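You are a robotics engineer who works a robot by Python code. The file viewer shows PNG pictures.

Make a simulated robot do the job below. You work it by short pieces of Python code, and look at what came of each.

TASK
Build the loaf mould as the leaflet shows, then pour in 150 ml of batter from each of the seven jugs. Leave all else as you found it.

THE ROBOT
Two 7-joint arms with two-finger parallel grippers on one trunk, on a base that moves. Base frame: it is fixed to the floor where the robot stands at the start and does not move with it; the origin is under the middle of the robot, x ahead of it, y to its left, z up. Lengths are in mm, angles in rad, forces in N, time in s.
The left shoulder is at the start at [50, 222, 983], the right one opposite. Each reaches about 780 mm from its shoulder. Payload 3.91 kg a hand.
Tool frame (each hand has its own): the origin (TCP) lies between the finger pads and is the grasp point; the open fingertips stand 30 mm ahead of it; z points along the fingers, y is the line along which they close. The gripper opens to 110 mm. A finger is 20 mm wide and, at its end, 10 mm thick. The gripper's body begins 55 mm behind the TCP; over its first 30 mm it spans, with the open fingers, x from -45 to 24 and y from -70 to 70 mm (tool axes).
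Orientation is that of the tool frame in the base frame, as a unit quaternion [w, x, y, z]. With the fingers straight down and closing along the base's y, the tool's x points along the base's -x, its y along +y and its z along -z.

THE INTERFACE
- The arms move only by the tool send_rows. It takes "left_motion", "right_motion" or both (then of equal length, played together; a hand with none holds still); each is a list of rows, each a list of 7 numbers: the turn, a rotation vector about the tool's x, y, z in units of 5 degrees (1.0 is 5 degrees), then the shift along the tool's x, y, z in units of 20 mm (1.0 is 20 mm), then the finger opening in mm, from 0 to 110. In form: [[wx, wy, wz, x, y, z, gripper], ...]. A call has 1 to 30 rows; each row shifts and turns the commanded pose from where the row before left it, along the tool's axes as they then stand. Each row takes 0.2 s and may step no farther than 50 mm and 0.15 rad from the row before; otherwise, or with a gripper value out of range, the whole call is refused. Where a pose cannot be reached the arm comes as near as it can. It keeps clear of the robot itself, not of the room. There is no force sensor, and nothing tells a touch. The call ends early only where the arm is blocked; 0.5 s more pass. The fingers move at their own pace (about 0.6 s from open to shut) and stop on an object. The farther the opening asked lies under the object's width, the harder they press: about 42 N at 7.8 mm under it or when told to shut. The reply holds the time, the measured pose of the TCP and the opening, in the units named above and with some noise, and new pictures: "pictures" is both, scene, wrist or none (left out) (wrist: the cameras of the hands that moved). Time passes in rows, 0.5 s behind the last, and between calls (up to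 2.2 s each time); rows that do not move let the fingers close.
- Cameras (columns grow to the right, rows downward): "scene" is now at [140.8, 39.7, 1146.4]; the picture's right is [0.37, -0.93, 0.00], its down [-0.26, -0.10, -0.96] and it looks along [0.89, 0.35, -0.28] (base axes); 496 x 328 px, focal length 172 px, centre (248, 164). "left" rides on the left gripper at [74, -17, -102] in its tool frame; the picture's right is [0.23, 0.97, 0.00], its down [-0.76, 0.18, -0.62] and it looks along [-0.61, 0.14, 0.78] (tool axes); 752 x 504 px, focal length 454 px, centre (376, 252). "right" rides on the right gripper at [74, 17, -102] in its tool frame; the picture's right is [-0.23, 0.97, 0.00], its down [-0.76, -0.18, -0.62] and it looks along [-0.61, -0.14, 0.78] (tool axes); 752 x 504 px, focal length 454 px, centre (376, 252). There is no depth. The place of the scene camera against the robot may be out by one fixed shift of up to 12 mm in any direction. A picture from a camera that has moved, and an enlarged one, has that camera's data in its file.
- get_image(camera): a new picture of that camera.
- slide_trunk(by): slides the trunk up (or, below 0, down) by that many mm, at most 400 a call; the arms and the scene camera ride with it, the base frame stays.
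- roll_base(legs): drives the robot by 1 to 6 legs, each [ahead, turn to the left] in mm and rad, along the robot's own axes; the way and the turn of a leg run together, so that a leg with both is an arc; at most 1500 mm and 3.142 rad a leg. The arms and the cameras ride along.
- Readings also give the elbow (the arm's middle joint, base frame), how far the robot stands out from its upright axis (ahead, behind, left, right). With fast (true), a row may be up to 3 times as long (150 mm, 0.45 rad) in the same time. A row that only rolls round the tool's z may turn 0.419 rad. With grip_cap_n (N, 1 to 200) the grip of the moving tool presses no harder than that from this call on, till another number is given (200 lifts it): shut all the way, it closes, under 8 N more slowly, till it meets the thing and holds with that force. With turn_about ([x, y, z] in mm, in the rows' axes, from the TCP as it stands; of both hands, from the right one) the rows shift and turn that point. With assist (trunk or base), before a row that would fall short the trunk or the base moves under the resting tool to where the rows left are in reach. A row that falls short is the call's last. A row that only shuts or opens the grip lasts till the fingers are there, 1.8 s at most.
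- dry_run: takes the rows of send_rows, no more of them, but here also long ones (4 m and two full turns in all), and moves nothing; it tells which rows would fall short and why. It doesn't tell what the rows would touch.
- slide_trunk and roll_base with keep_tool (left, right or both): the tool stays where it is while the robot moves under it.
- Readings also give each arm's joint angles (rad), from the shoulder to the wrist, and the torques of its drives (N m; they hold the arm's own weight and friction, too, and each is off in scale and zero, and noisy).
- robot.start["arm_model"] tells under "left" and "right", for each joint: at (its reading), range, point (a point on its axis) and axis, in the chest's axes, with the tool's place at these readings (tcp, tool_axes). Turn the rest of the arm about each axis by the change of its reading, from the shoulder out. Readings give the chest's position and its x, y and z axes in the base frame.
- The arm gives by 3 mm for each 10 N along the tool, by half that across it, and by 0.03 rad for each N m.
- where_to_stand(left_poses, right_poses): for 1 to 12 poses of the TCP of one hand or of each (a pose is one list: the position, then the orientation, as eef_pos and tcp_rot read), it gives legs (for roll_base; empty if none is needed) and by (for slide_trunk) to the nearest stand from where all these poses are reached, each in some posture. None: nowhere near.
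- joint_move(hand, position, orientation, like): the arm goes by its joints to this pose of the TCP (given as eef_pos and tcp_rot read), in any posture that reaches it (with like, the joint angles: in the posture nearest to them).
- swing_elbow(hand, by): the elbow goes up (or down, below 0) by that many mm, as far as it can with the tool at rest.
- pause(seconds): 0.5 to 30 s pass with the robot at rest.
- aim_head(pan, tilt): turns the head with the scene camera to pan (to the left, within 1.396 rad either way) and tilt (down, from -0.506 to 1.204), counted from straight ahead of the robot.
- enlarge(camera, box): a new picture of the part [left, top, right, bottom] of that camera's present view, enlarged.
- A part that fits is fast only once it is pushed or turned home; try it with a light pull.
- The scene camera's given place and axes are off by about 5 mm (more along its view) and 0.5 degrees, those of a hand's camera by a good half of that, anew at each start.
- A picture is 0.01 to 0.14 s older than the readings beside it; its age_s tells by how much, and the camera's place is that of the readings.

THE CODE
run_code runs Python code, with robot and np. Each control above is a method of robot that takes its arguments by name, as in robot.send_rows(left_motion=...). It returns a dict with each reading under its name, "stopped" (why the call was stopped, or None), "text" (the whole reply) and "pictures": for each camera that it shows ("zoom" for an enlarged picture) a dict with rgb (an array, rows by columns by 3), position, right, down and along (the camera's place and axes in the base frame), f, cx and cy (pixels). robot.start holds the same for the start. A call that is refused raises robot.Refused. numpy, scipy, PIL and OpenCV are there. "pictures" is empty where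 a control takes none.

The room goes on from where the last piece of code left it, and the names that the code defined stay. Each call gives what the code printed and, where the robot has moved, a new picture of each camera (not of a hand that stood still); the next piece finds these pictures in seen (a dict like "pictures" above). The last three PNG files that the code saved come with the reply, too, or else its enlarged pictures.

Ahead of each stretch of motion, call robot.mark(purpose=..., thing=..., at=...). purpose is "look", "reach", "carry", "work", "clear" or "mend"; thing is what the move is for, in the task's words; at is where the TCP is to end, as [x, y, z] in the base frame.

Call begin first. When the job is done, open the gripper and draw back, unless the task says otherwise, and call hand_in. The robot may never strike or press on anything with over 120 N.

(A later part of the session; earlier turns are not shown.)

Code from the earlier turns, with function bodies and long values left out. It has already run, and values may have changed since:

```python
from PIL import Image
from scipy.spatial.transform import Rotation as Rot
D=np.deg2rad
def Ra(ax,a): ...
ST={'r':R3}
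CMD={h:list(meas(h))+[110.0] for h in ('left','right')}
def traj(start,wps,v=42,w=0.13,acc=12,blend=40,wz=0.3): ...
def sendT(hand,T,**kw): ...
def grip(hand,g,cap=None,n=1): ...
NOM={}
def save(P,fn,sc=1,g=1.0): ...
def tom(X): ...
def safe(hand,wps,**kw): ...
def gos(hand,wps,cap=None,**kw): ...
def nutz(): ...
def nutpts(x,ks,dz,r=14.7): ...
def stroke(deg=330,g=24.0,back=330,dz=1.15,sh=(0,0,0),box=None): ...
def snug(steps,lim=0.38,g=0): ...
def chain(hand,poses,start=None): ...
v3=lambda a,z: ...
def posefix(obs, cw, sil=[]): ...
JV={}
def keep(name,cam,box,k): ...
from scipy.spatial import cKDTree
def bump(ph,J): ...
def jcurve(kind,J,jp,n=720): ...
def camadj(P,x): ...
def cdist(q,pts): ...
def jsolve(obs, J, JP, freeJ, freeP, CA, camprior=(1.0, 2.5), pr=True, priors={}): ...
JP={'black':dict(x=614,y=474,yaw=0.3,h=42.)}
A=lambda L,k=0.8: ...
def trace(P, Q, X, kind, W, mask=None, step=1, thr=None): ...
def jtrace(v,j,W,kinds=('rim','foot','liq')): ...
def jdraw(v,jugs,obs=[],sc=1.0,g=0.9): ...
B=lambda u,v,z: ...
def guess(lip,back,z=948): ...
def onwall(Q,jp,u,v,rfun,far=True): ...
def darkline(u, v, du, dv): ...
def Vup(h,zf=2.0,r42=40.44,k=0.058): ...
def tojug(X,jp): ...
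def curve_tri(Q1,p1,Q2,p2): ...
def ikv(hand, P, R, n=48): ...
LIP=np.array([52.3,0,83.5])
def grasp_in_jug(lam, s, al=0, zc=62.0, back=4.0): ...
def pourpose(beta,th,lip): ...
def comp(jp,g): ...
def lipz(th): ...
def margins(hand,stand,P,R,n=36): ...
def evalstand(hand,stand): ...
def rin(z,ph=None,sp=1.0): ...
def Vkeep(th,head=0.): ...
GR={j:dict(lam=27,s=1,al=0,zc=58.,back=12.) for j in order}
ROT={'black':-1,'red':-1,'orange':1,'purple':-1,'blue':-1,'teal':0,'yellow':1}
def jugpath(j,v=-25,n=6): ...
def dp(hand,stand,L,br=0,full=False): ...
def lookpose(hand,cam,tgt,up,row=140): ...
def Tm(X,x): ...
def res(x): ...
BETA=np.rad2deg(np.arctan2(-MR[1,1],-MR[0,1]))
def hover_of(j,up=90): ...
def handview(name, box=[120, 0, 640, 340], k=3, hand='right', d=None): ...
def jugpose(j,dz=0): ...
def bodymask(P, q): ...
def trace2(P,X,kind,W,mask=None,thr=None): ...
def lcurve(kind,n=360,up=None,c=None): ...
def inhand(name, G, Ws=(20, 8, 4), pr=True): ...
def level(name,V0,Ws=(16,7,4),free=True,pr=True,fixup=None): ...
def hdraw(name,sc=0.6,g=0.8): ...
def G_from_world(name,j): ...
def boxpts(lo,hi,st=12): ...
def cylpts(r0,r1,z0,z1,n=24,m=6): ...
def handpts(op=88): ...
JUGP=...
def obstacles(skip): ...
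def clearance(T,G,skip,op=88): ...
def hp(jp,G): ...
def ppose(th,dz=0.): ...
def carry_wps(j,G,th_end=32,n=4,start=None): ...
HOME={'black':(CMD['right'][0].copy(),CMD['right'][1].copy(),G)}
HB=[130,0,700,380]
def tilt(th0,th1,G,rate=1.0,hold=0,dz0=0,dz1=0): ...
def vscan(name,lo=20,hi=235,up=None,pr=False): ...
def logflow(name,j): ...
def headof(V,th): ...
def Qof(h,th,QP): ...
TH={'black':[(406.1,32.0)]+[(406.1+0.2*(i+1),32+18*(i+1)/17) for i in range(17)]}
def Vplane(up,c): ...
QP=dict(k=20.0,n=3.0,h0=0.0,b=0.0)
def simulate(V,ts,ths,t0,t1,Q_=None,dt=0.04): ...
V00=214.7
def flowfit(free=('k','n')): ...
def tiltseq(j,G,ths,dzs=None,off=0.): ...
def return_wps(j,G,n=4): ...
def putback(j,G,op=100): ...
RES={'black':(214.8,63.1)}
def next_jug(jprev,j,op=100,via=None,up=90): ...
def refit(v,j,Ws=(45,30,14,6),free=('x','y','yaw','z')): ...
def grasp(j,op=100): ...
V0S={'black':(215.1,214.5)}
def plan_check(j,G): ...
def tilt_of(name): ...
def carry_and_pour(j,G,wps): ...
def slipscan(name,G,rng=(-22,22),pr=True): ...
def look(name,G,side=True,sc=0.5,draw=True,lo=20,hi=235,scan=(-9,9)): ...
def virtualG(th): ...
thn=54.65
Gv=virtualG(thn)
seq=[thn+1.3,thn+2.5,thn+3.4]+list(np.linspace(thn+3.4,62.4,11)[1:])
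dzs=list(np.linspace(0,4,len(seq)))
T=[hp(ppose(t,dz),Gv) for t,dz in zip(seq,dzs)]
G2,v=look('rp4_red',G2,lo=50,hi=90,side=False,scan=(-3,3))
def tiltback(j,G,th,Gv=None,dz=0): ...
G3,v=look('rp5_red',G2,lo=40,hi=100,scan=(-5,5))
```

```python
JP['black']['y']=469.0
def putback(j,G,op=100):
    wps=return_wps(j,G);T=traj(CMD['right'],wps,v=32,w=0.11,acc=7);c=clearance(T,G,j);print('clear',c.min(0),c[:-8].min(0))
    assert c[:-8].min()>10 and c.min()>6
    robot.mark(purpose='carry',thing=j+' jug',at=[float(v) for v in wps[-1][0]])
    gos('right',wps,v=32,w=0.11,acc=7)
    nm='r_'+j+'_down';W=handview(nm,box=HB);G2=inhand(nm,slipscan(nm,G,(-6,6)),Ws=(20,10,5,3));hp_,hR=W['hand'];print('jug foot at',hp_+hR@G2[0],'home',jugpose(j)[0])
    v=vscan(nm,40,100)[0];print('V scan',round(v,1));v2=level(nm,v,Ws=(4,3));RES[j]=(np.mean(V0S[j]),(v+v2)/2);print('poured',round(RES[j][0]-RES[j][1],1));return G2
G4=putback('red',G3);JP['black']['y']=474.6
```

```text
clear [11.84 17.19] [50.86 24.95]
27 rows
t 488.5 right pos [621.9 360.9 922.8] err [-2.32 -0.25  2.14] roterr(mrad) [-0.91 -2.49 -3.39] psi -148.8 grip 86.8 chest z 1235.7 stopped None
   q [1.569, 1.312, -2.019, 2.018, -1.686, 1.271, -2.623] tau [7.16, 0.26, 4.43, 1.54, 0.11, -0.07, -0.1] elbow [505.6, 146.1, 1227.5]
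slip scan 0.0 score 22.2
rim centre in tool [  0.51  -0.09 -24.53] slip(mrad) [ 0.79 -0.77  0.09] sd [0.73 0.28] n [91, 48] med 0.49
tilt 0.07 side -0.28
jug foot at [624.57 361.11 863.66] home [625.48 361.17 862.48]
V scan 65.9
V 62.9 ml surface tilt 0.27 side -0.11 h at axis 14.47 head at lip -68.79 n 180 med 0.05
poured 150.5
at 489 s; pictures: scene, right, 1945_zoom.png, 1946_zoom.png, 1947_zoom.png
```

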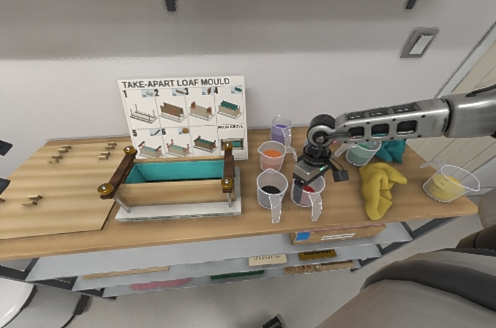

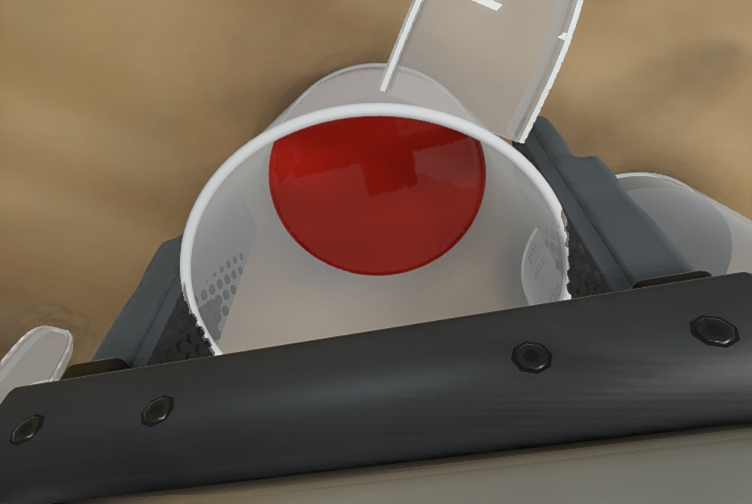

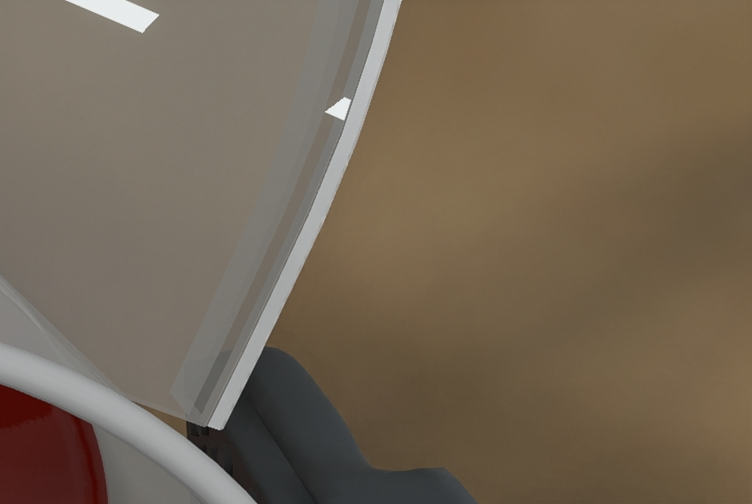

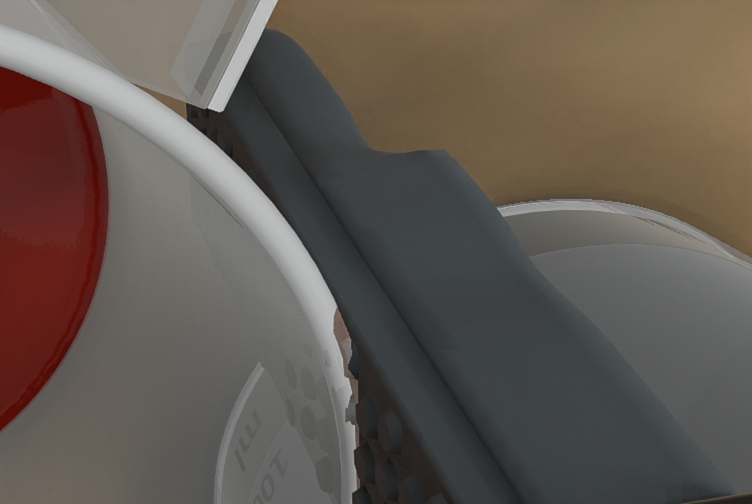

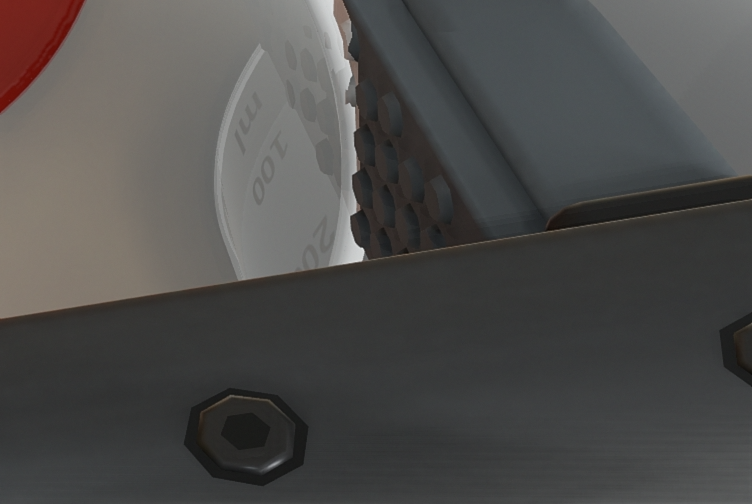

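```python
def next_jug(jprev,j,G4,op=100,via=None,up=90):
    p,R,g=CMD['right'];hp_,hR=JV['r_'+jprev+'_down']['hand'];foot=hp_+hR@G4[0];dz=float(np.clip(foot[2]-JP[jprev]['z'],0,3))
    ph,Rh=hover_of(j,up);p1=p-[0,0,dz if dz>0.8 else 0]
    zl=1008+40*abs(np.sin(np.arccos(min(1,-R[2,2]))))
    wps=[(np.array([p[0],p[1],zl]),R,op,None,25)]+(via or [])+[(ph,Rh,op)]
    T=traj([p1,R,op],wps,v=36,w=0.13,acc=9);c=clearance(T,None,jprev,op)[:,0];c2=clearance(T,None,None,op)[:,0];print('clear',c.min().round(),c2.round())
    assert c.min()>8 and safe('right',wps,v=36,w=0.13,acc=9)
    robot.mark(purpose='clear',thing=jprev+' jug',at=[float(v) for v in wps[0][0]])
    sendT('right',([(p1,R,0)] if dz>0.8 else [])+[(p1,R,op)])
    robot.mark(purpose='reach',thing=j+' jug',at=[float(v) for v in hover_of(j,0)[0]])
    gos('right',wps,v=36,w=0.13,acc=9)
    W=handview('rh_'+j);JP[j]['h']=44.1;old=dict(JP[j]);obs=refit('rh_'+j,j);print('moved',[round(float(JP[j][k]-old[k]),2) for k in('x','y','z','yaw')])
    Image.fromarray(jdraw('rh_'+j,[j],obs,sc=0.5)).save('a.png')
JP['red']['y']=366.5;JP['red']['x']=624.6
pg,Rg=hover_of('purple',0);print(clearance([(pg+[0,0,z],Rg) for z in(0,30,60,90)],None,'purple',100).T[0],clearance([(pg+[0,0,z],Rg) for z in(0,30,60,90)],None,None,100).T[0])
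next_jug('red','purple',G4)
```

```text
[ 6.1  34.43 60.75 60.75] [ 6.05  5.07  5.39 32.39]
clear 15.0 [ 2.  3.  3. 24. 37. 37. 43. 34. 35. 32. 40. 39. 34. 32. 32.]
t 489.3 right pos [621.8 362.8 919.4] err [-2.42  1.65 -0.08] roterr(mrad) [ 1.01 -1.95 -3.53] psi -148.8 grip 100.2 chest z 1235.6 stopped None
   q [1.564, 1.307, -2.021, 2.014, -1.688, 1.264, -2.62] tau [6.72, -0.65, 4.27, 1.67, 0.04, 0.06, -0.07] elbow [507.5, 146.6, 1226.1]
15 rows
t 492.5 right pos [ 929.9  368.5 1011.2] err [-2.89 -1.15  1.08] roterr(mrad) [-2.9  -1.71 -7.92] psi -176.2 grip 100.2 chest z 1233.2 stopped None
   q [1.606, 0.845, -1.838, 0.977, -1.597, 1.018, -2.679] tau [12.75, -0.28, 4.19, 0.03, -0.16, -0.47, -0.07] elbow [592.9, 256.2, 1232.6]
purple.x 935.936(0.11)  purple.y 368.017(0.04)  purple.yaw 0.090(0.01)  purple.z 862.481(0.10)
rms 0.20820757513169783
moved [0.81, -1.8, -0.12, 0.02]
at 493 s; pictures: scene, right, a.png
```

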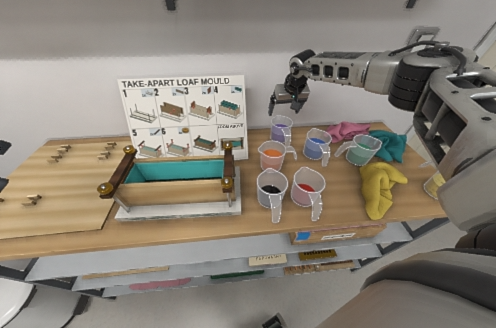

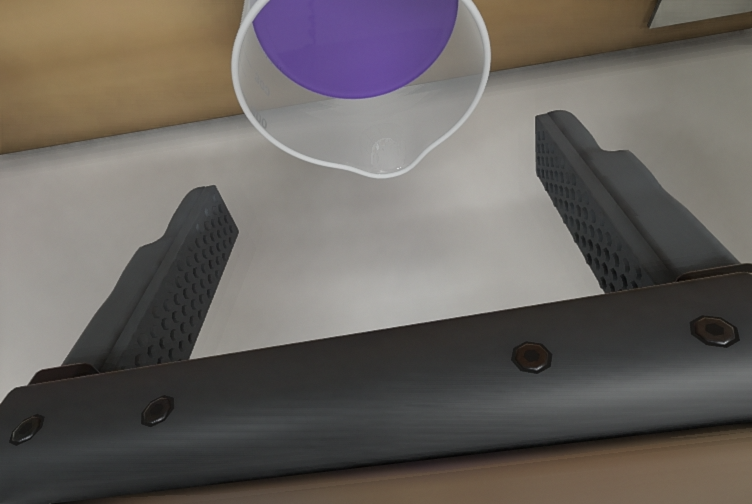

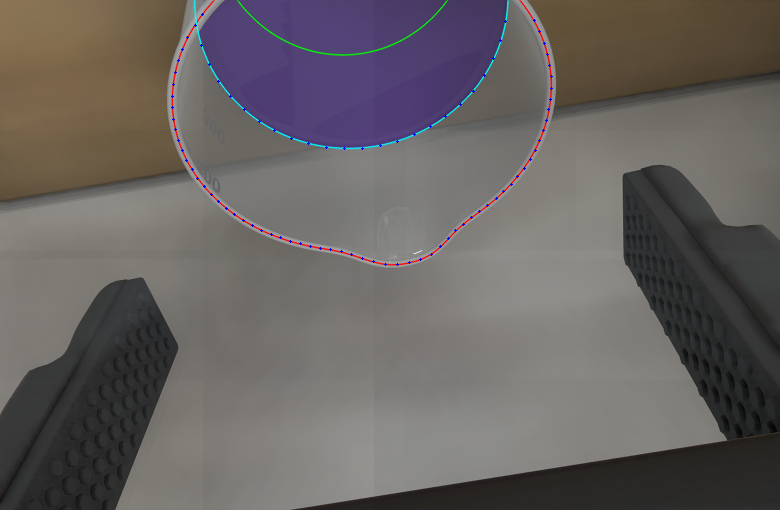

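```python
CAMP=(boxpts([-25,-25,-46],[25,25,3],8))@NOM['right'][1].T+NOM['right'][0]
def handpts(op=88): return np.vstack([boxpts([-45,-72,-135],[26,72,-55]),CAMP,boxpts([-10,op/2,-55],[10,op/2+15,30],8),boxpts([-10,-op/2-15,-55],[10,-op/2,30],8),cylpts(50,50,-135,-240)])
GR['purple'].update(lam=20,zc=56.)
pg,Rg=hover_of('purple',0);print(clearance([(pg+[0,0,z],Rg) for z in(0,30,60,90)],None,'purple',100).T[0])
H_=handpts(100)@Rg.T+pg;p,R=jugpose('purple');print('own handle',cKDTree(JUGP[-12:]@R.T+p).query(H_)[0].min())
def grasp(j,op=100):
    pg,Rg=hover_of(j,0);dd=JV['rh_'+j]['d'];pg=pg-dd[:3]*[0.7,0.7,0.5];p=CMD['right'][0]
    robot.mark(purpose='reach',thing=j+' jug',at=[float(v) for v in pg])
    gos('right',[(np.array([pg[0],pg[1],p[2]-20]),Rg,op,None,8),(pg,Rg,op)],v=20,acc=8)
    grip('right',0,cap=200)
    nm='rg_'+j;W=handview(nm,box=HB);G=inhand(nm,G_from_world(nm,j),Ws=(36,20,8,4));v=vscan(nm,190,235)[0];print('V scan',round(v,1));v2=level(nm,v,Ws=(4,3))
    HOME[j]=(CMD['right'][0].copy(),CMD['right'][1].copy(),G);V0S[j]=(v,v2)
    Image.fromarray(hdraw(nm,0.45)).save('a.png');return G
G=grasp('purple');wps=plan_check('purple',G)
```

```text
[32.89 55.69 55.69 55.69]
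own handle 28.171971755847178
7 rows
t 494.4 right pos [933.6 369.  923.7] err [-1.72 -0.14  0.07] roterr(mrad) [-0.73 -9.24 -2.97] psi -175.0 grip 100.2 chest z 1233.2 stopped None
   q [1.407, 0.726, -1.803, 0.747, -1.52, 0.909, -2.817] tau [13.2, 0.92, 3.43, -0.67, 0.05, -0.28, -0.16] elbow [602.8, 285.8, 1188.0]
t 495.3 right pos [933.6 368.8 923.7] err [-1.72 -0.34  0.07] roterr(mrad) [ 3.2  -9.06 -2.28] psi -175.0 grip 87.2 chest z 1233.2 stopped None
   q [1.407, 0.726, -1.801, 0.745, -1.517, 0.908, -2.819] tau [13.33, 1.18, 3.51, -0.09, 0.01, -0.39, -0.13] elbow [602.8, 285.8, 1188.0]
rim centre in tool [ -9.44  -0.12 -17.64] slip(mrad) [-0.19 -4.63  0.06] sd [0.38 0.41] n [79, 24] med 0.25
tilt -0.27 side 0.01
V scan 213.7
V 213.5 ml surface tilt -0.47 side -0.09 h at axis 43.87 head at lip -40.05 n 177 med 0.14
29 rows, clear [13.52 10.83] after lift [13.52 10.83]
pour clear [47.53 23.65]
every row is in reach
q at lift, 36, 66: [[1.37, 0.71, -1.7, 0.71, -1.57, 0.94, -2.85], [1.14, 0.02, -0.83, 1.28, -2.21, 1.79, -0.24], [1.11, 0.47, -1.11, 1.64, -1.85, 1.03, -0.17]]
at 495 s; pictures: scene, right, a.png
```

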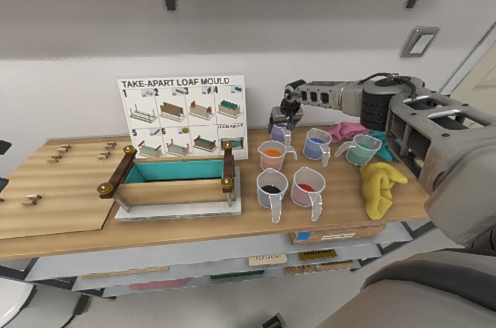

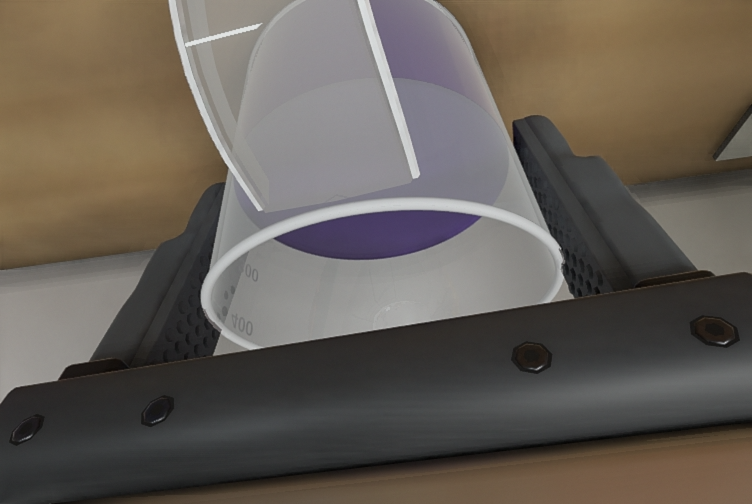

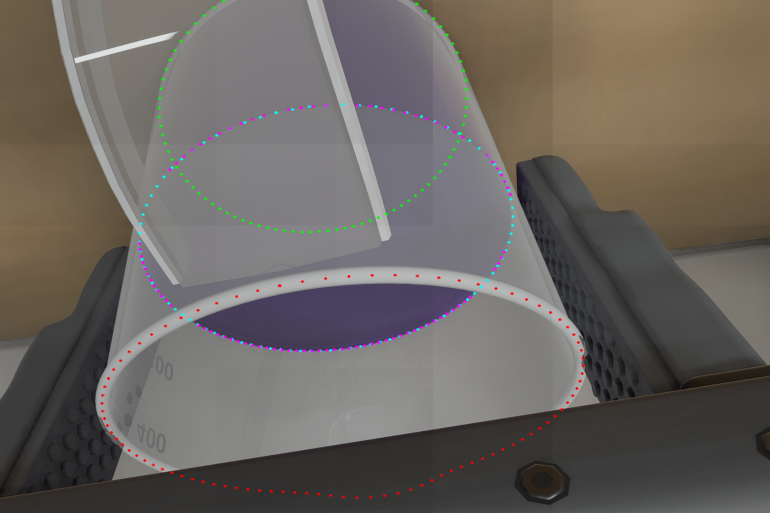

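```python
BOW={'purple':np.array([-45,-35,0.]),'blue':np.array([-15,0,0.])}
def carry_wps(j,G,th_end=32,n=4,start=None):
    p0,R0=jugpose(j);y0=np.rad2deg(JP[j]['yaw']);dy=(BETA-y0+180)%360-180
    if ROT[j]*dy<0: dy+=360*ROT[j]
    top=np.array([p0[0],p0[1],1032.]);pe,Re=ppose(16,32);L=[]
    for t in np.linspace(0,1,n+1)[1:]: L.append((top*(1-t)+pe*t+np.sin(np.pi*t)*BOW.get(j,np.zeros(3)),Ra(2,D(y0+dy*t))@Ra(1,D(16*max(0,2*t-1)))))
    p,R,g=CMD['right'] if start is None else start
    return [(p+[0,0,top[2]-p0[2]],R,0,None,60)]+[hp(x,G)+(0,None,40) for x in L]+[hp(ppose(th_end),G)+(0,)]
wps=plan_check('purple',G)
QP.update(k=18.5,n=3.5,h0=0,b=0)
SEQ=[38.5,41.3,43.9,46.0,47.5]+list(np.linspace(47.5,63.2,32)[1:])
tt,Vs,hs=simulate(V00,0.05+0.2*np.arange(len(SEQ)+1),np.array([36]+SEQ),0,13);print(Vs[::12].round(),hs[::12].round(1))
```

```text
29 rows, clear [38.49 19.63] after lift [46.04 19.63]
pour clear [47.53 23.65]
every row is in reach
q at lift, 36, 66: [[1.37, 0.71, -1.7, 0.71, -1.57, 0.94, -2.85], [1.14, 0.02, -0.83, 1.28, -2.21, 1.79, -0.24], [1.11, 0.47, -1.11, 1.64, -1.85, 1.03, -0.17]]
[215. 215. 214. 206. 195. 185. 174. 164. 154. 145. 136. 126. 118. 109. 101.  93.  85.  80.  77.  74.  72.  70.  69.  67.  66.  65.  65.  64.] [-2.2  0.3  6.9  9.5  9.5  9.4  9.4  9.3  9.2  9.2  9.1  9.   8.9  8.8  8.8  8.7  8.2  7.3  6.6  6.2  5.8  5.5  5.2  5.   4.8  4.6  4.5  4.3]
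at 495 s; pictures: scene
```

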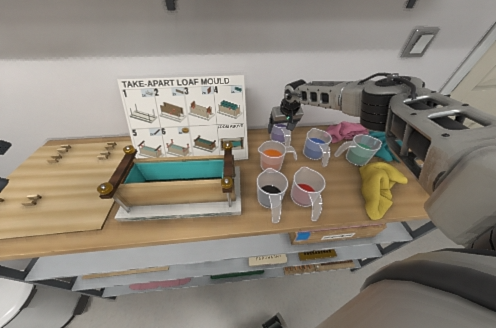

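```python
def carry(j,G,wps):
    robot.mark(purpose='carry',thing=j+' jug',at=[float(v) for v in wps[-1][0]])
    gos('right',wps,v=32,w=0.11,acc=7)
    G1,v=look('rp0_'+j,G,side=True,lo=190,hi=235,scan=(-6,4),sc=0.45);P=JV['rp0_'+j];hp_,hR=P['hand']
    lip=tom(hp_+hR@(G1[0]+G1[1]@LIP));print('lip in mould frame',lip,'slip deg',np.rad2deg(Rot.from_matrix(G1[1]@G[1].T).as_rotvec()))
    return G1
G1=carry('purple',G,wps)
```

```text
29 rows
t 501.4 right pos [ 678.9  776.1 1067.3] err [-0.09 -0.67  0.13] roterr(mrad) [ 0.36 -7.14 -6.56] psi 86.9 grip 87.2 chest z 1232.8 stopped None
   q [1.667, 0.197, -1.66, 1.283, -1.44, 1.255, -0.096] tau [14.63, 0.42, 6.34, 0.1, 0.03, -0.57, -0.18] elbow [613.3, 442.7, 1257.5]
slip scan 0.45 score 8.5
rim centre in tool [ -9.21  -0.16 -17.88] slip(mrad) [ 1.8  -7.35 -0.65] sd [0.37 0.45] n [76, 24] med 0.22
tilt 36.04 side 0.31
scan V 216.3 score 26.3 head -1.87
V 217.3 ml surface tilt 35.87 side 0.36 h at axis 43.82 head at lip -1.92 n 113 med 0.3
lip in mould frame [ -0.62 -25.8  166.48] slip deg [ 0.1   0.03 -0.04]
at 501 s; pictures: scene, right, b.png, a.png
```

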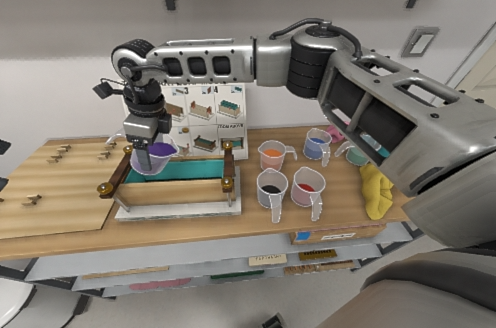

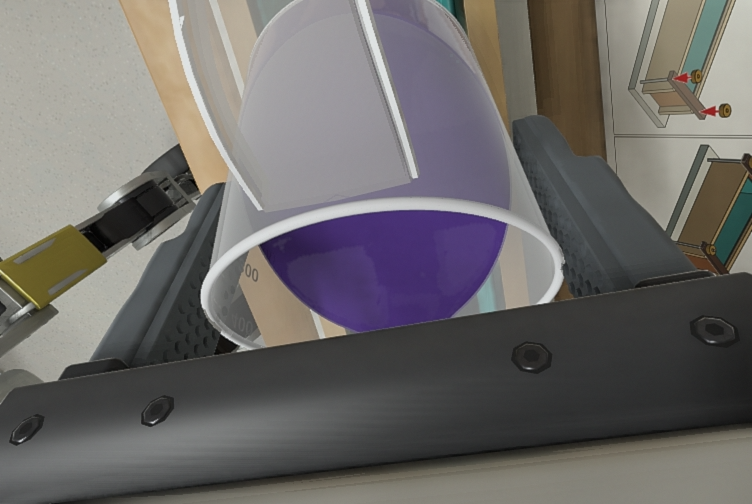

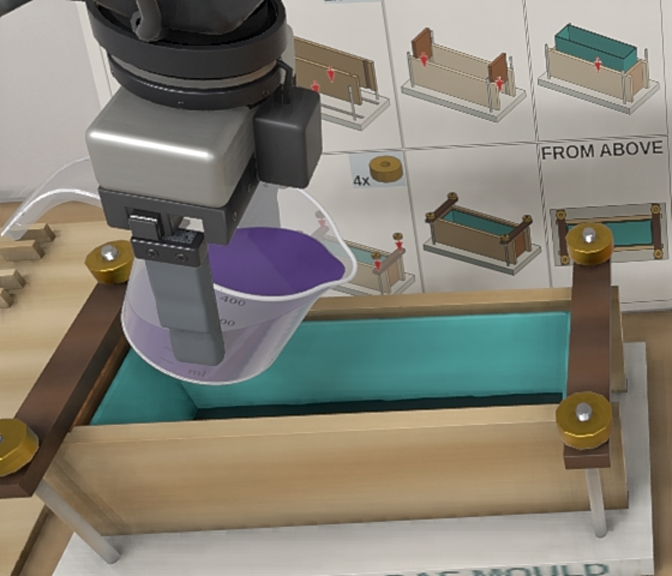

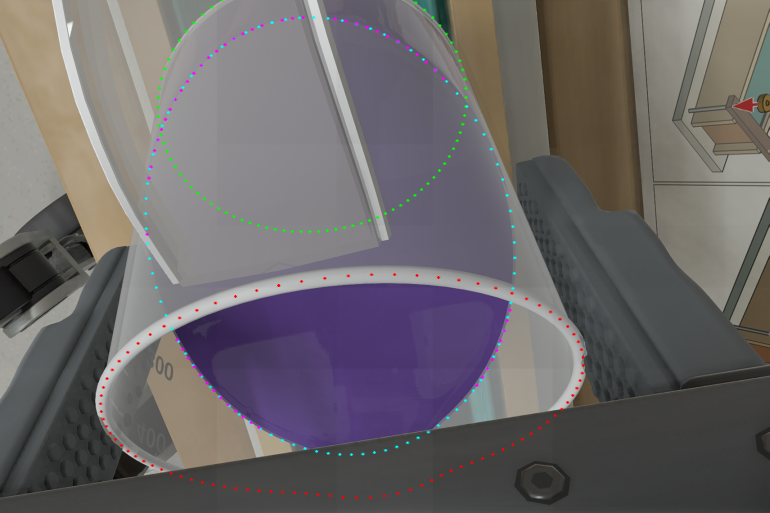

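```python
def pour(j,G,G1,target=67.0,auto=True):
    t0=tilt_of('rp0_'+j);Gv=virtualG(t0);TH[j]=[(ST['r']['time'],t0)]
    robot.mark(purpose='work',thing=j+' batter into the mould',at=[float(v) for v in hp(ppose(63),Gv)[0]])
    T=[hp(ppose(t),Gv) for t in SEQ[::3]+[66]];c=clearance(T,G1,j);assert c.min()>12 and chain('right',T).startswith('every'),(c.min(0))
    tiltseq(j,Gv,SEQ[:18]);tiltseq(j,Gv,SEQ[18:]);t1=ST['r']['time']
    nm='rp1_'+j;G2,v=look(nm,G1,side=False,lo=55,hi=130,scan=(-7,3),sc=0.45);v2=JV[nm]['V'];th=tilt_of(nm);logflow(nm,j)
    ts,ths=np.array(TH[j]).T;vm=simulate(V00,ts,ths+(th-SEQ[-1])*(ths-t0)/(SEQ[-1]-t0),ts[0],t1-0.07)[1][-1];print('model',round(vm,1),'tilt',round(th,2))
    Vn=(v+v2)/2 if abs(v-v2)<5 and abs(v2-vm)<14 else vm
    ST['r']=r=robot.pause(seconds=0.5);gap=r['time']-t1-0.5;tp=t1-0.07+(0.6 if gap>1 else 0);print('gap',round(gap,1))
    add=max(0.,63.2-th) if th<62.7 else 0.;n=int(np.ceil(add/0.6));tn=r['time']+0.1
    tt,Vs,hs=simulate(Vn,[tn,tn+0.2*n+0.01],[th,th+add],tp,tn+12);Qs=-np.gradient(Vs,tt)
    tc=tt[np.argmax(Vs-0.35*Qs<=target)] if (Vs-0.35*Qs).min()<=target else tt[-1];hold=tc-tn-0.2*n;print('V used %.1f add %.1f hold %.1f Q %.1f'%(Vn,add,hold,np.interp(tc,tt,Qs)))
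    thc=SEQ[-1]+add
    if n: tiltseq(j,Gv,list(np.linspace(SEQ[-1],thc,n+1)[1:]));hold=tc-ST['r']['time']-0.1
    wps=[hp(ppose(thc-6),Gv)+(0,None,10),hp(ppose(42,4),G2)+(0,None,20),hp(ppose(26,12),G2)+(0,None,20),hp(ppose(12,28),G2)+(0,)]
    Tb=traj(CMD['right'],wps,v=30,w=0.1,acc=14);k=int(round(max(hold,0)/0.2))
    if k>18: ST['r']=robot.pause(seconds=float(0.2*(k-15)));k=15
    sendT('right',[(CMD['right'][0],CMD['right'][1],0)]*k+Tb);print('cut off at',round(ST['r']['time']-0.2*len(Tb)-0.4,1),'planned',round(tc,1))
    os.replace('a.png','c.png')
    nm='rp2_'+j;W=handview(nm,box=HB);G3=inhand(nm,slipscan(nm,G2,(-3,3)),Ws=(20,10,5,3));print('scan',round(vscan(nm,40,100)[0],1));level(nm,65,Ws=(12,7,4,3));Image.fromarray(hdraw(nm,0.45)).save('a.png')
    save(keep('s_'+nm,'scene',[105,95,245,215],6),'b.png',0.8,0.8)
    return G3
import os
G3=pour('purple',G,G1)
```

```text
t 505.2 right pos [ 678.2  768.7 1062.3] err [-0.43 -0.42 -0.45] roterr(mrad) [ -1.08  -1.05 -10.79] psi 86.5 grip 87.3 chest z 1232.8 stopped None
   q [1.567, 0.415, -1.604, 1.532, -1.539, 0.948, -0.059] tau [13.63, 0.19, 6.8, 0.88, 0.12, -0.9, -0.17] elbow [620.1, 378.7, 1231.0]
tail 0.15
t 509.0 right pos [ 677.5  763.5 1057.7] err [-0.86  0.14 -0.08] roterr(mrad) [-0.18 -8.53 -7.89] psi 87.1 grip 86.9 chest z 1232.8 stopped None
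   q [1.494, 0.511, -1.58, 1.63, -1.602, 0.782, -0.065] tau [12.75, 0.31, 6.63, 1.35, -0.03, -0.93, -0.08] elbow [617.6, 351.3, 1211.4]
tail 0.15
slip scan 0.2 score 8.6
rim centre in tool [ -9.59  -0.29 -16.76] slip(mrad) [-1.25 -0.37  0.47] sd [0.49 0.57] n [78, 24] med 0.22
tilt 63.31 side 0.43
scan V 75.4 score 4.5 head 6.53
V 74.1 ml surface tilt 63.00 side 1.05 h at axis -4.58 head at lip 5.99 n 71 med 0.54
model 90.3 tilt 63.31
gap 5.5
V used 90.3 add 0.0 hold -2.3 Q 2.7
t 517.8 right pos [ 677.6  777.9 1091.3] err [-1.65 -0.54  1.01] roterr(mrad) [ 4.78 -3.97 -0.6 ] psi 87.1 grip 86.8 chest z 1232.8 stopped None
   q [1.738, -0.143, -1.73, 0.791, -1.365, 1.695, -0.257] tau [14.73, 1.46, 3.56, -0.38, -0.08, -0.03, -0.07] elbow [573.3, 535.7, 1277.2]
cut off at 515.2 planned 512.8
slip scan 0.15 score 8.7
rim centre in tool [ -9.32  -0.15 -17.52] slip(mrad) [ 1.49 -8.4  -0.56] sd [0.31 0.37] n [79, 25] med 0.41
tilt 11.99 side 0.11
scan 40.0
V 64.3 ml surface tilt 11.98 side 0.82 h at axis 14.72 head at lip -56.57 n 126 med 0.45
at 518 s; pictures: scene, right, c.png, a.png, b.png
```

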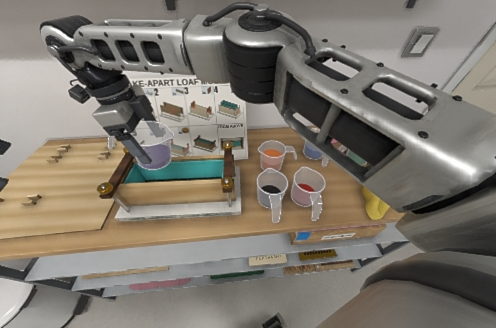

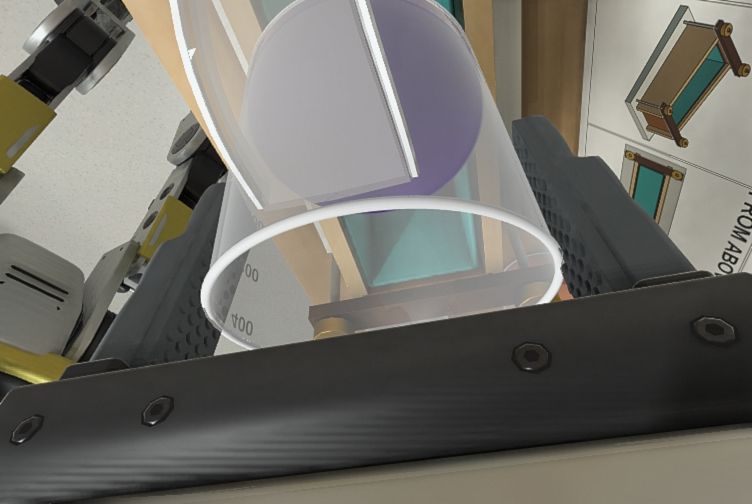

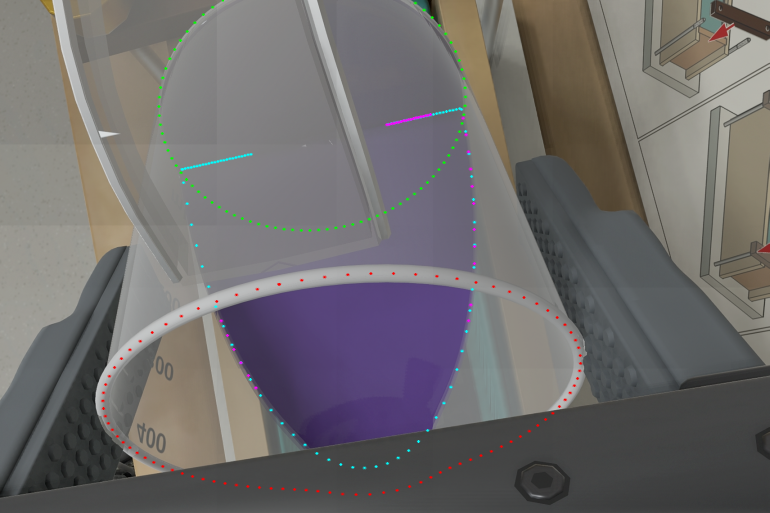

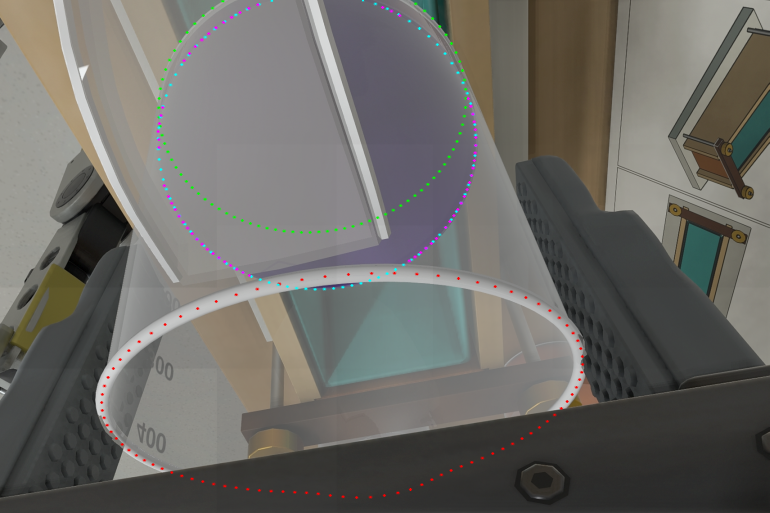

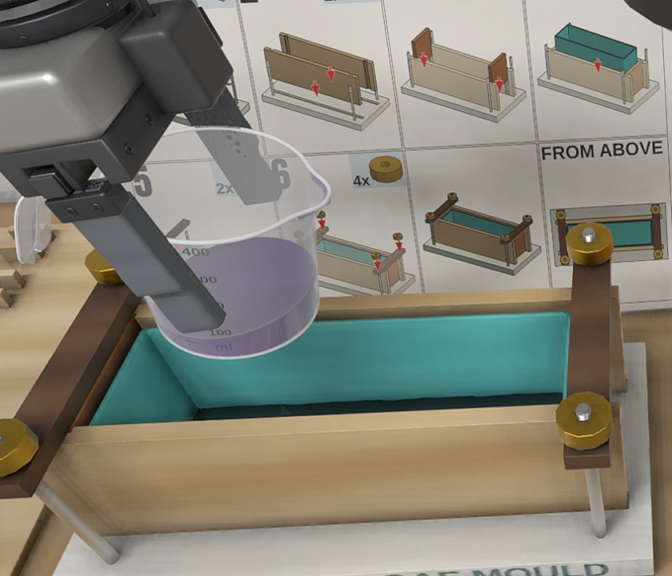

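```python
import inspect
def putback(j,G,op=100):
    wps=return_wps(j,G);T=traj(CMD['right'],wps,v=32,w=0.11,acc=7);c=clearance(T,G,j);print('clear',c.min(0),c[:-8].min(0))
    assert c[:-8].min()>10 and c.min()>6
    robot.mark(purpose='carry',thing=j+' jug',at=[float(v) for v in wps[-1][0]])
    gos('right',wps,v=32,w=0.11,acc=7)
    nm='r_'+j+'_down';W=handview(nm,box=HB);G2=inhand(nm,slipscan(nm,G,(-6,6)),Ws=(20,10,5,3));hp_,hR=W['hand'];print('jug foot at',hp_+hR@G2[0],'home',jugpose(j)[0])
    Image.fromarray(W['rgb']).resize((900,int(900*W['rgb'].shape[0]/W['rgb'].shape[1]))).save('a.png')
    try:
        v=vscan(nm,40,100)[0];print('V scan',round(v,1))
        v2=level(nm,65,Ws=(12,7,4,3));RES[j]=(np.mean(V0S[j]),v2);print('poured',round(RES[j][0]-RES[j][1],1))
        Image.fromarray(hdraw(nm,0.45)).save('a.png')
    except Exception as e: print('level fail',e)
    return G2
G4=putback('purple',G3)
save(keep('s_pdown','scene',[240,130,450,230],6),'b.png',1.0,0.8)
```

```text
clear [33.06 17.69] [46.26 17.69]
28 rows
t 524.3 right pos [933.1 367.8 924.2] err [-2.25 -1.41  0.71] roterr(mrad) [ 1.3  -5.14 -4.3 ] psi -175.1 grip 87.2 chest z 1233.3 stopped None
   q [1.403, 0.726, -1.789, 0.738, -1.518, 0.918, -2.827] tau [13.54, 1.12, 3.37, -0.37, -0.03, -0.36, -0.12] elbow [604.0, 286.8, 1190.6]
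slip scan -0.3 score 7.2
rim centre in tool [ -9.41  -0.12 -17.46] slip(mrad) [-2.03  3.99  0.75] sd [0.46 0.68] n [82, 26] med 0.28
tilt -0.16 side 0.04
jug foot at [936.7  367.56 861.63] home [935.94 368.02 862.48]
V scan 40.0
V 61.5 ml surface tilt -0.24 side 0.40 h at axis 14.20 head at lip -69.52 n 200 med 0.5
poured 152.1
at 524 s; pictures: scene, right, a.png, b.png
```

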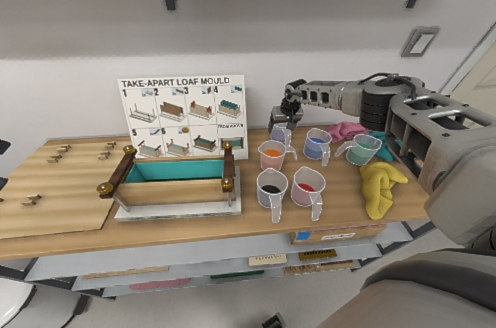

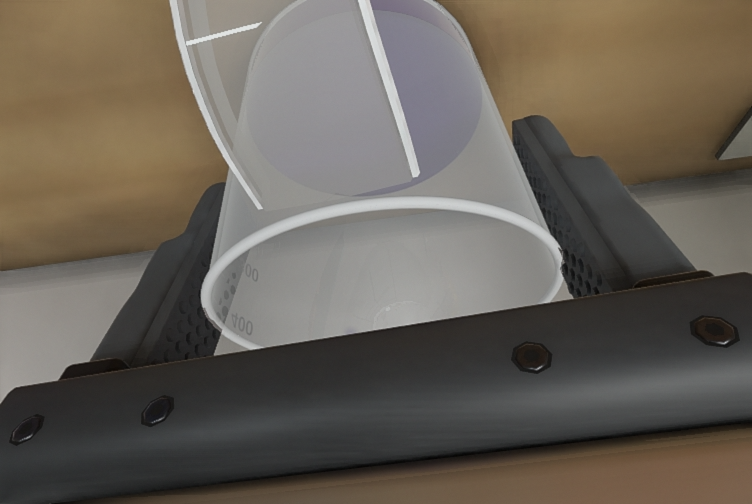

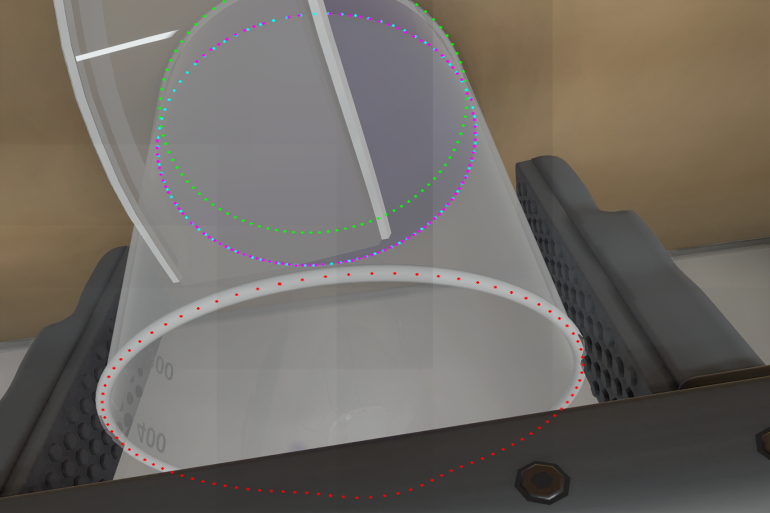

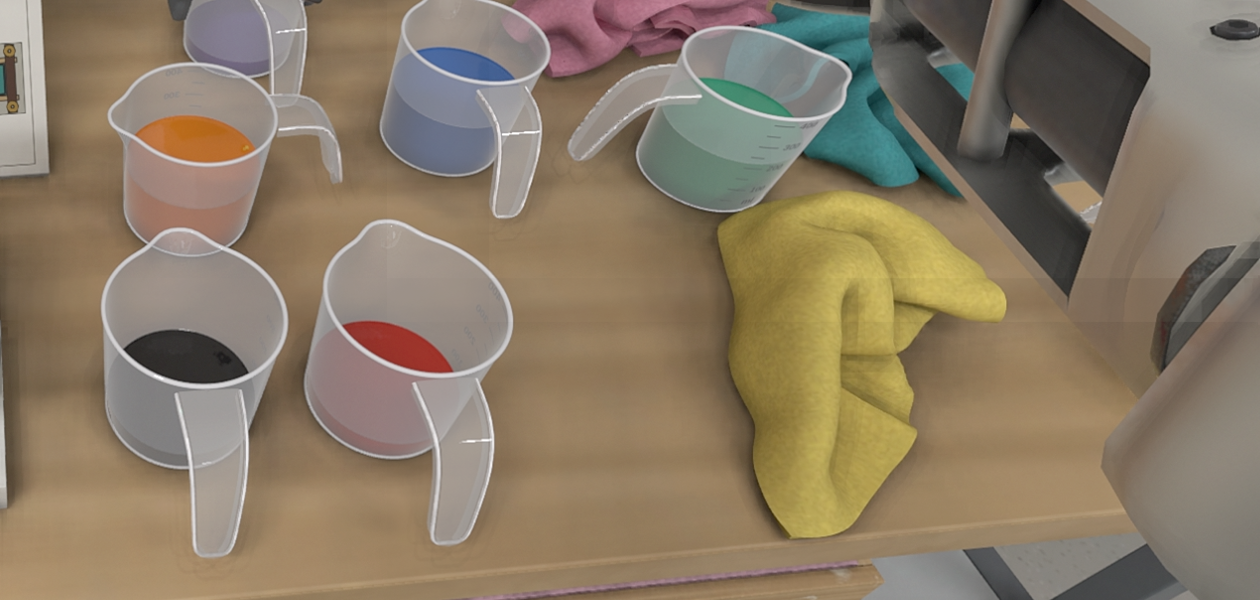

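```python
next_jug('purple','blue',G4)
save(keep('s_bh','scene',[240,100,450,230],6),'b.png',0.9,0.8)
```

```text
clear 33.0 [ 5.  5.  5. 27. 42. 40. 38. 35. 34. 33. 33.]
t 524.8 right pos [933.1 367.7 924.2] err [-2.25 -1.51  0.71] roterr(mrad) [ 1.3  -5.14 -4.3 ] psi -175.1 grip 99.9 chest z 1233.2 stopped None
   q [1.403, 0.726, -1.789, 0.737, -1.517, 0.918, -2.829] tau [13.34, 0.97, 3.3, -0.49, -0.08, -0.36, -0.06] elbow [603.7, 288.4, 1185.6]
11 rows
t 527.4 right pos [ 816.4  252.6 1012.1] err [-3.34 -2.7   1.76] roterr(mrad) [ 4.74 -6.25 -3.28] psi -178.8 grip 99.9 chest z 1233.4 stopped None
   q [1.696, 1.354, -1.855, 1.496, -1.676, 1.141, -2.639] tau [7.61, -1.23, 5.2, 0.72, -0.12, -0.38, -0.14] elbow [499.6, 138.5, 1236.0]
blue.x 822.565(0.09)  blue.y 252.131(0.04)  blue.yaw 0.005(0.01)  blue.z 862.498(0.10)
rms 0.24147476301901574
moved [1.08, -3.22, -0.1, -0.02]
at 527 s; pictures: scene, right, a.png, b.png
```

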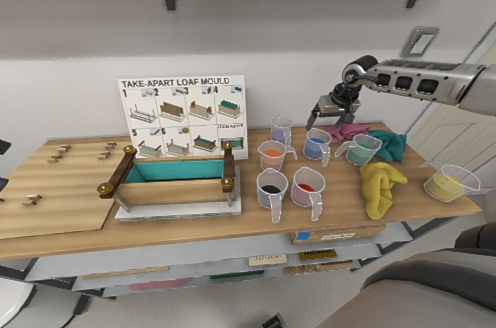

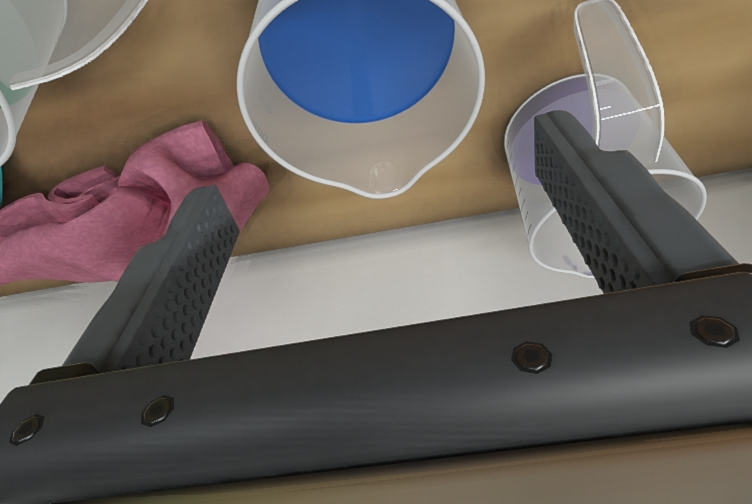

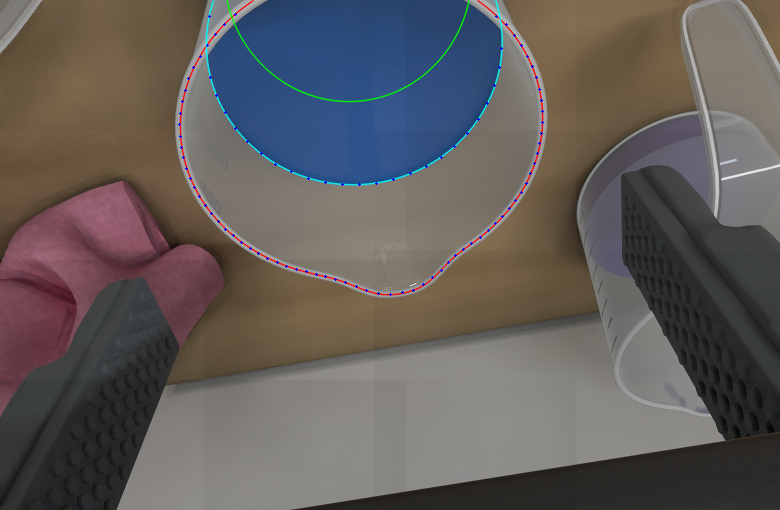

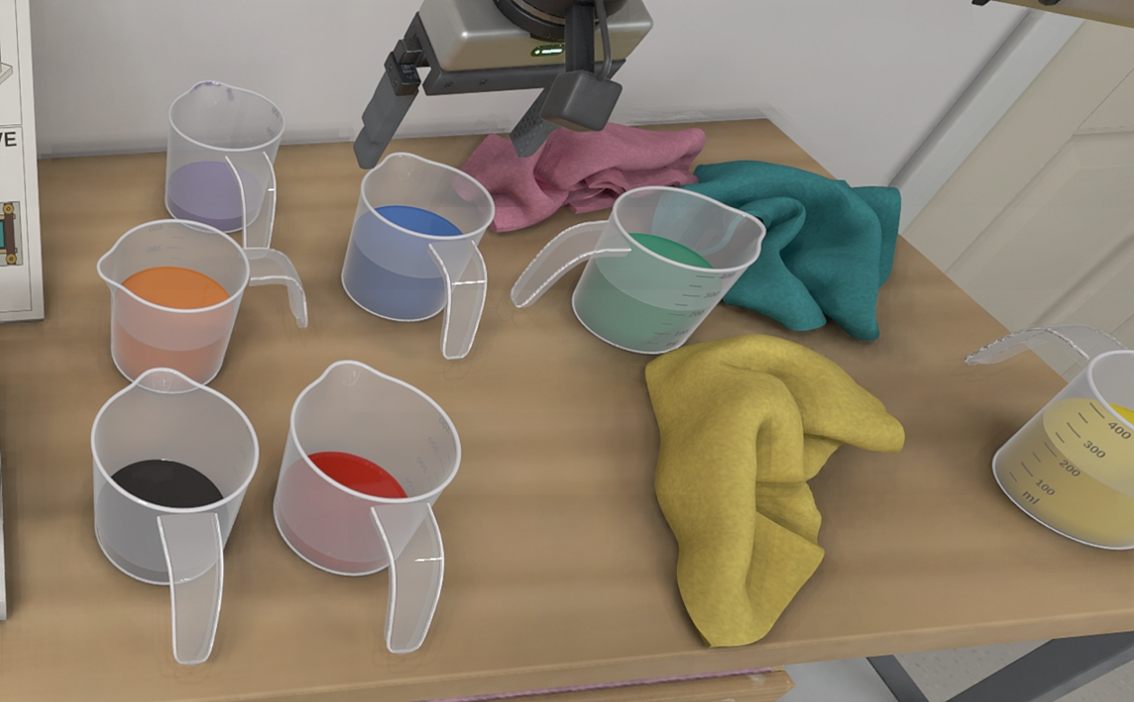

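```python
pg,Rg=hover_of('blue',0)
print(clearance([(pg,Rg,100),(pg+[0,0,30],Rg,100)],None,'blue',100))
G=grasp('blue')
wps=plan_check('blue',G)
```

```text
[[25.58 99.  ]
 [33.43 99.  ]]
7 rows
t 529.3 right pos [818.8 251.4 918.9] err [-4.29 -1.88 -0.52] roterr(mrad) [-0.28 -6.62 -3.46] psi -179.9 grip 99.9 chest z 1234.3 stopped None
   q [1.51, 1.26, -1.953, 1.377, -1.669, 0.867, -2.599] tau [8.34, -0.06, 4.99, -0.08, -0.01, -0.34, -0.14] elbow [518.4, 153.0, 1221.0]
t 530.2 right pos [819.6 251.9 918.7] err [-3.49 -1.38 -0.72] roterr(mrad) [ 1.41 -6.61 -1.19] psi -179.8 grip 87.0 chest z 1234.3 stopped None
   q [1.511, 1.26, -1.953, 1.379, -1.672, 0.867, -2.597] tau [8.62, 0.53, 4.73, 0.1, -0.11, -0.27, -0.09] elbow [518.4, 153.0, 1221.0]
rim centre in tool [-10.1   -0.16 -23.52] slip(mrad) [-2.39 -2.7   0.75] sd [0.43 0.61] n [80, 48] med 0.31
tilt -0.16 side 0.14
V scan 213.7
V 213.7 ml surface tilt -0.37 side 0.19 h at axis 43.92 head at lip -39.91 n 183 med 0.14
30 rows, clear [32.71 20.05] after lift [50.02 20.05]
pour clear [46.27 23.65]
every row is in reach
q at lift, 36, 66: [[1.59, 1.23, -2.07, 1.36, -1.62, 0.85, -2.61], [1.41, 0.2, -1.32, 1.31, -1.74, 1.41, -0.11], [1.39, 0.54, -1.52, 1.63, -1.63, 0.69, -0.13]]
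at 530 s; pictures: scene, right, a.png
```

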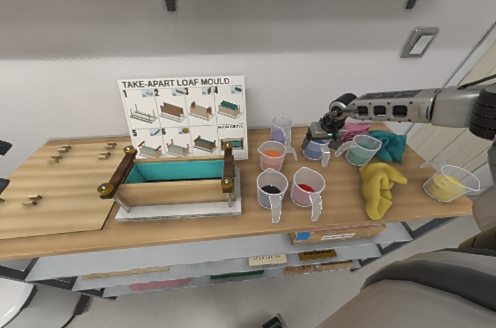

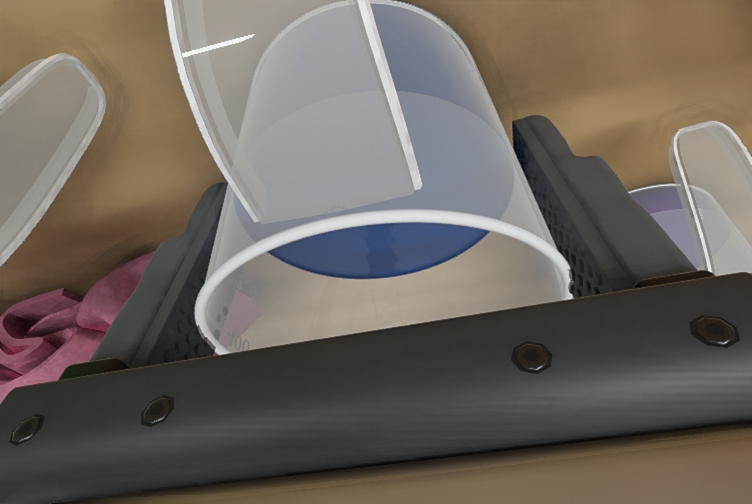

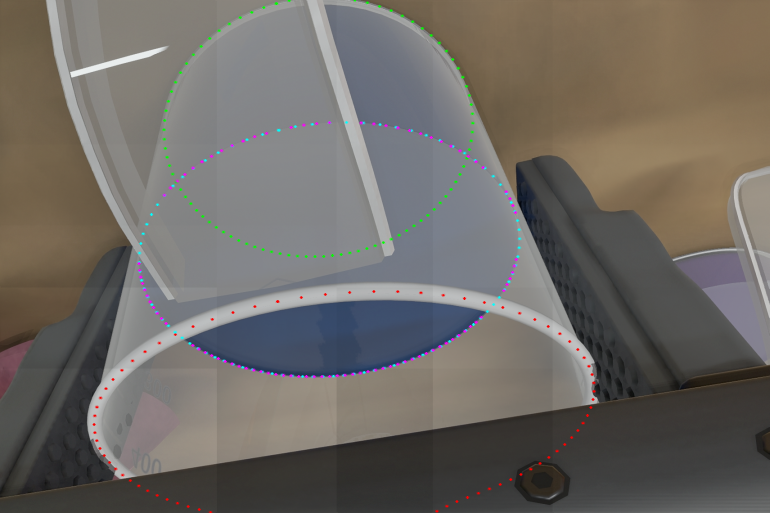

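```python
G1=carry('blue',G,wps)
```

```text
30 rows
t 536.7 right pos [ 679.7  778.6 1062.5] err [ 0.59 -1.41 -0.06] roterr(mrad) [ 1.13 -4.21 -3.06] psi 87.1 grip 87.0 chest z 1235.5 stopped None
   q [1.592, 0.227, -1.58, 1.316, -1.525, 1.244, -0.087] tau [14.89, -0.66, 6.12, 0.21, 0.08, -0.49, -0.19] elbow [613.9, 435.5, 1242.8]
slip scan 0.0 score 20.2
rim centre in tool [ -9.9   -0.17 -23.78] slip(mrad) [ 1.97  0.95 -0.62] sd [0.36 0.34] n [74, 46] med 0.18
tilt 36.10 side 0.20
scan V 217.4 score 30.4 head -1.65
V 217.7 ml surface tilt 35.92 side 0.25 h at axis 43.89 head at lip -1.81 n 115 med 0.36
lip in mould frame [ -0.4  -26.68 165.66] slip deg [ 0.11  0.05 -0.04]
at 537 s; pictures: scene, right, b.png, a.png
```

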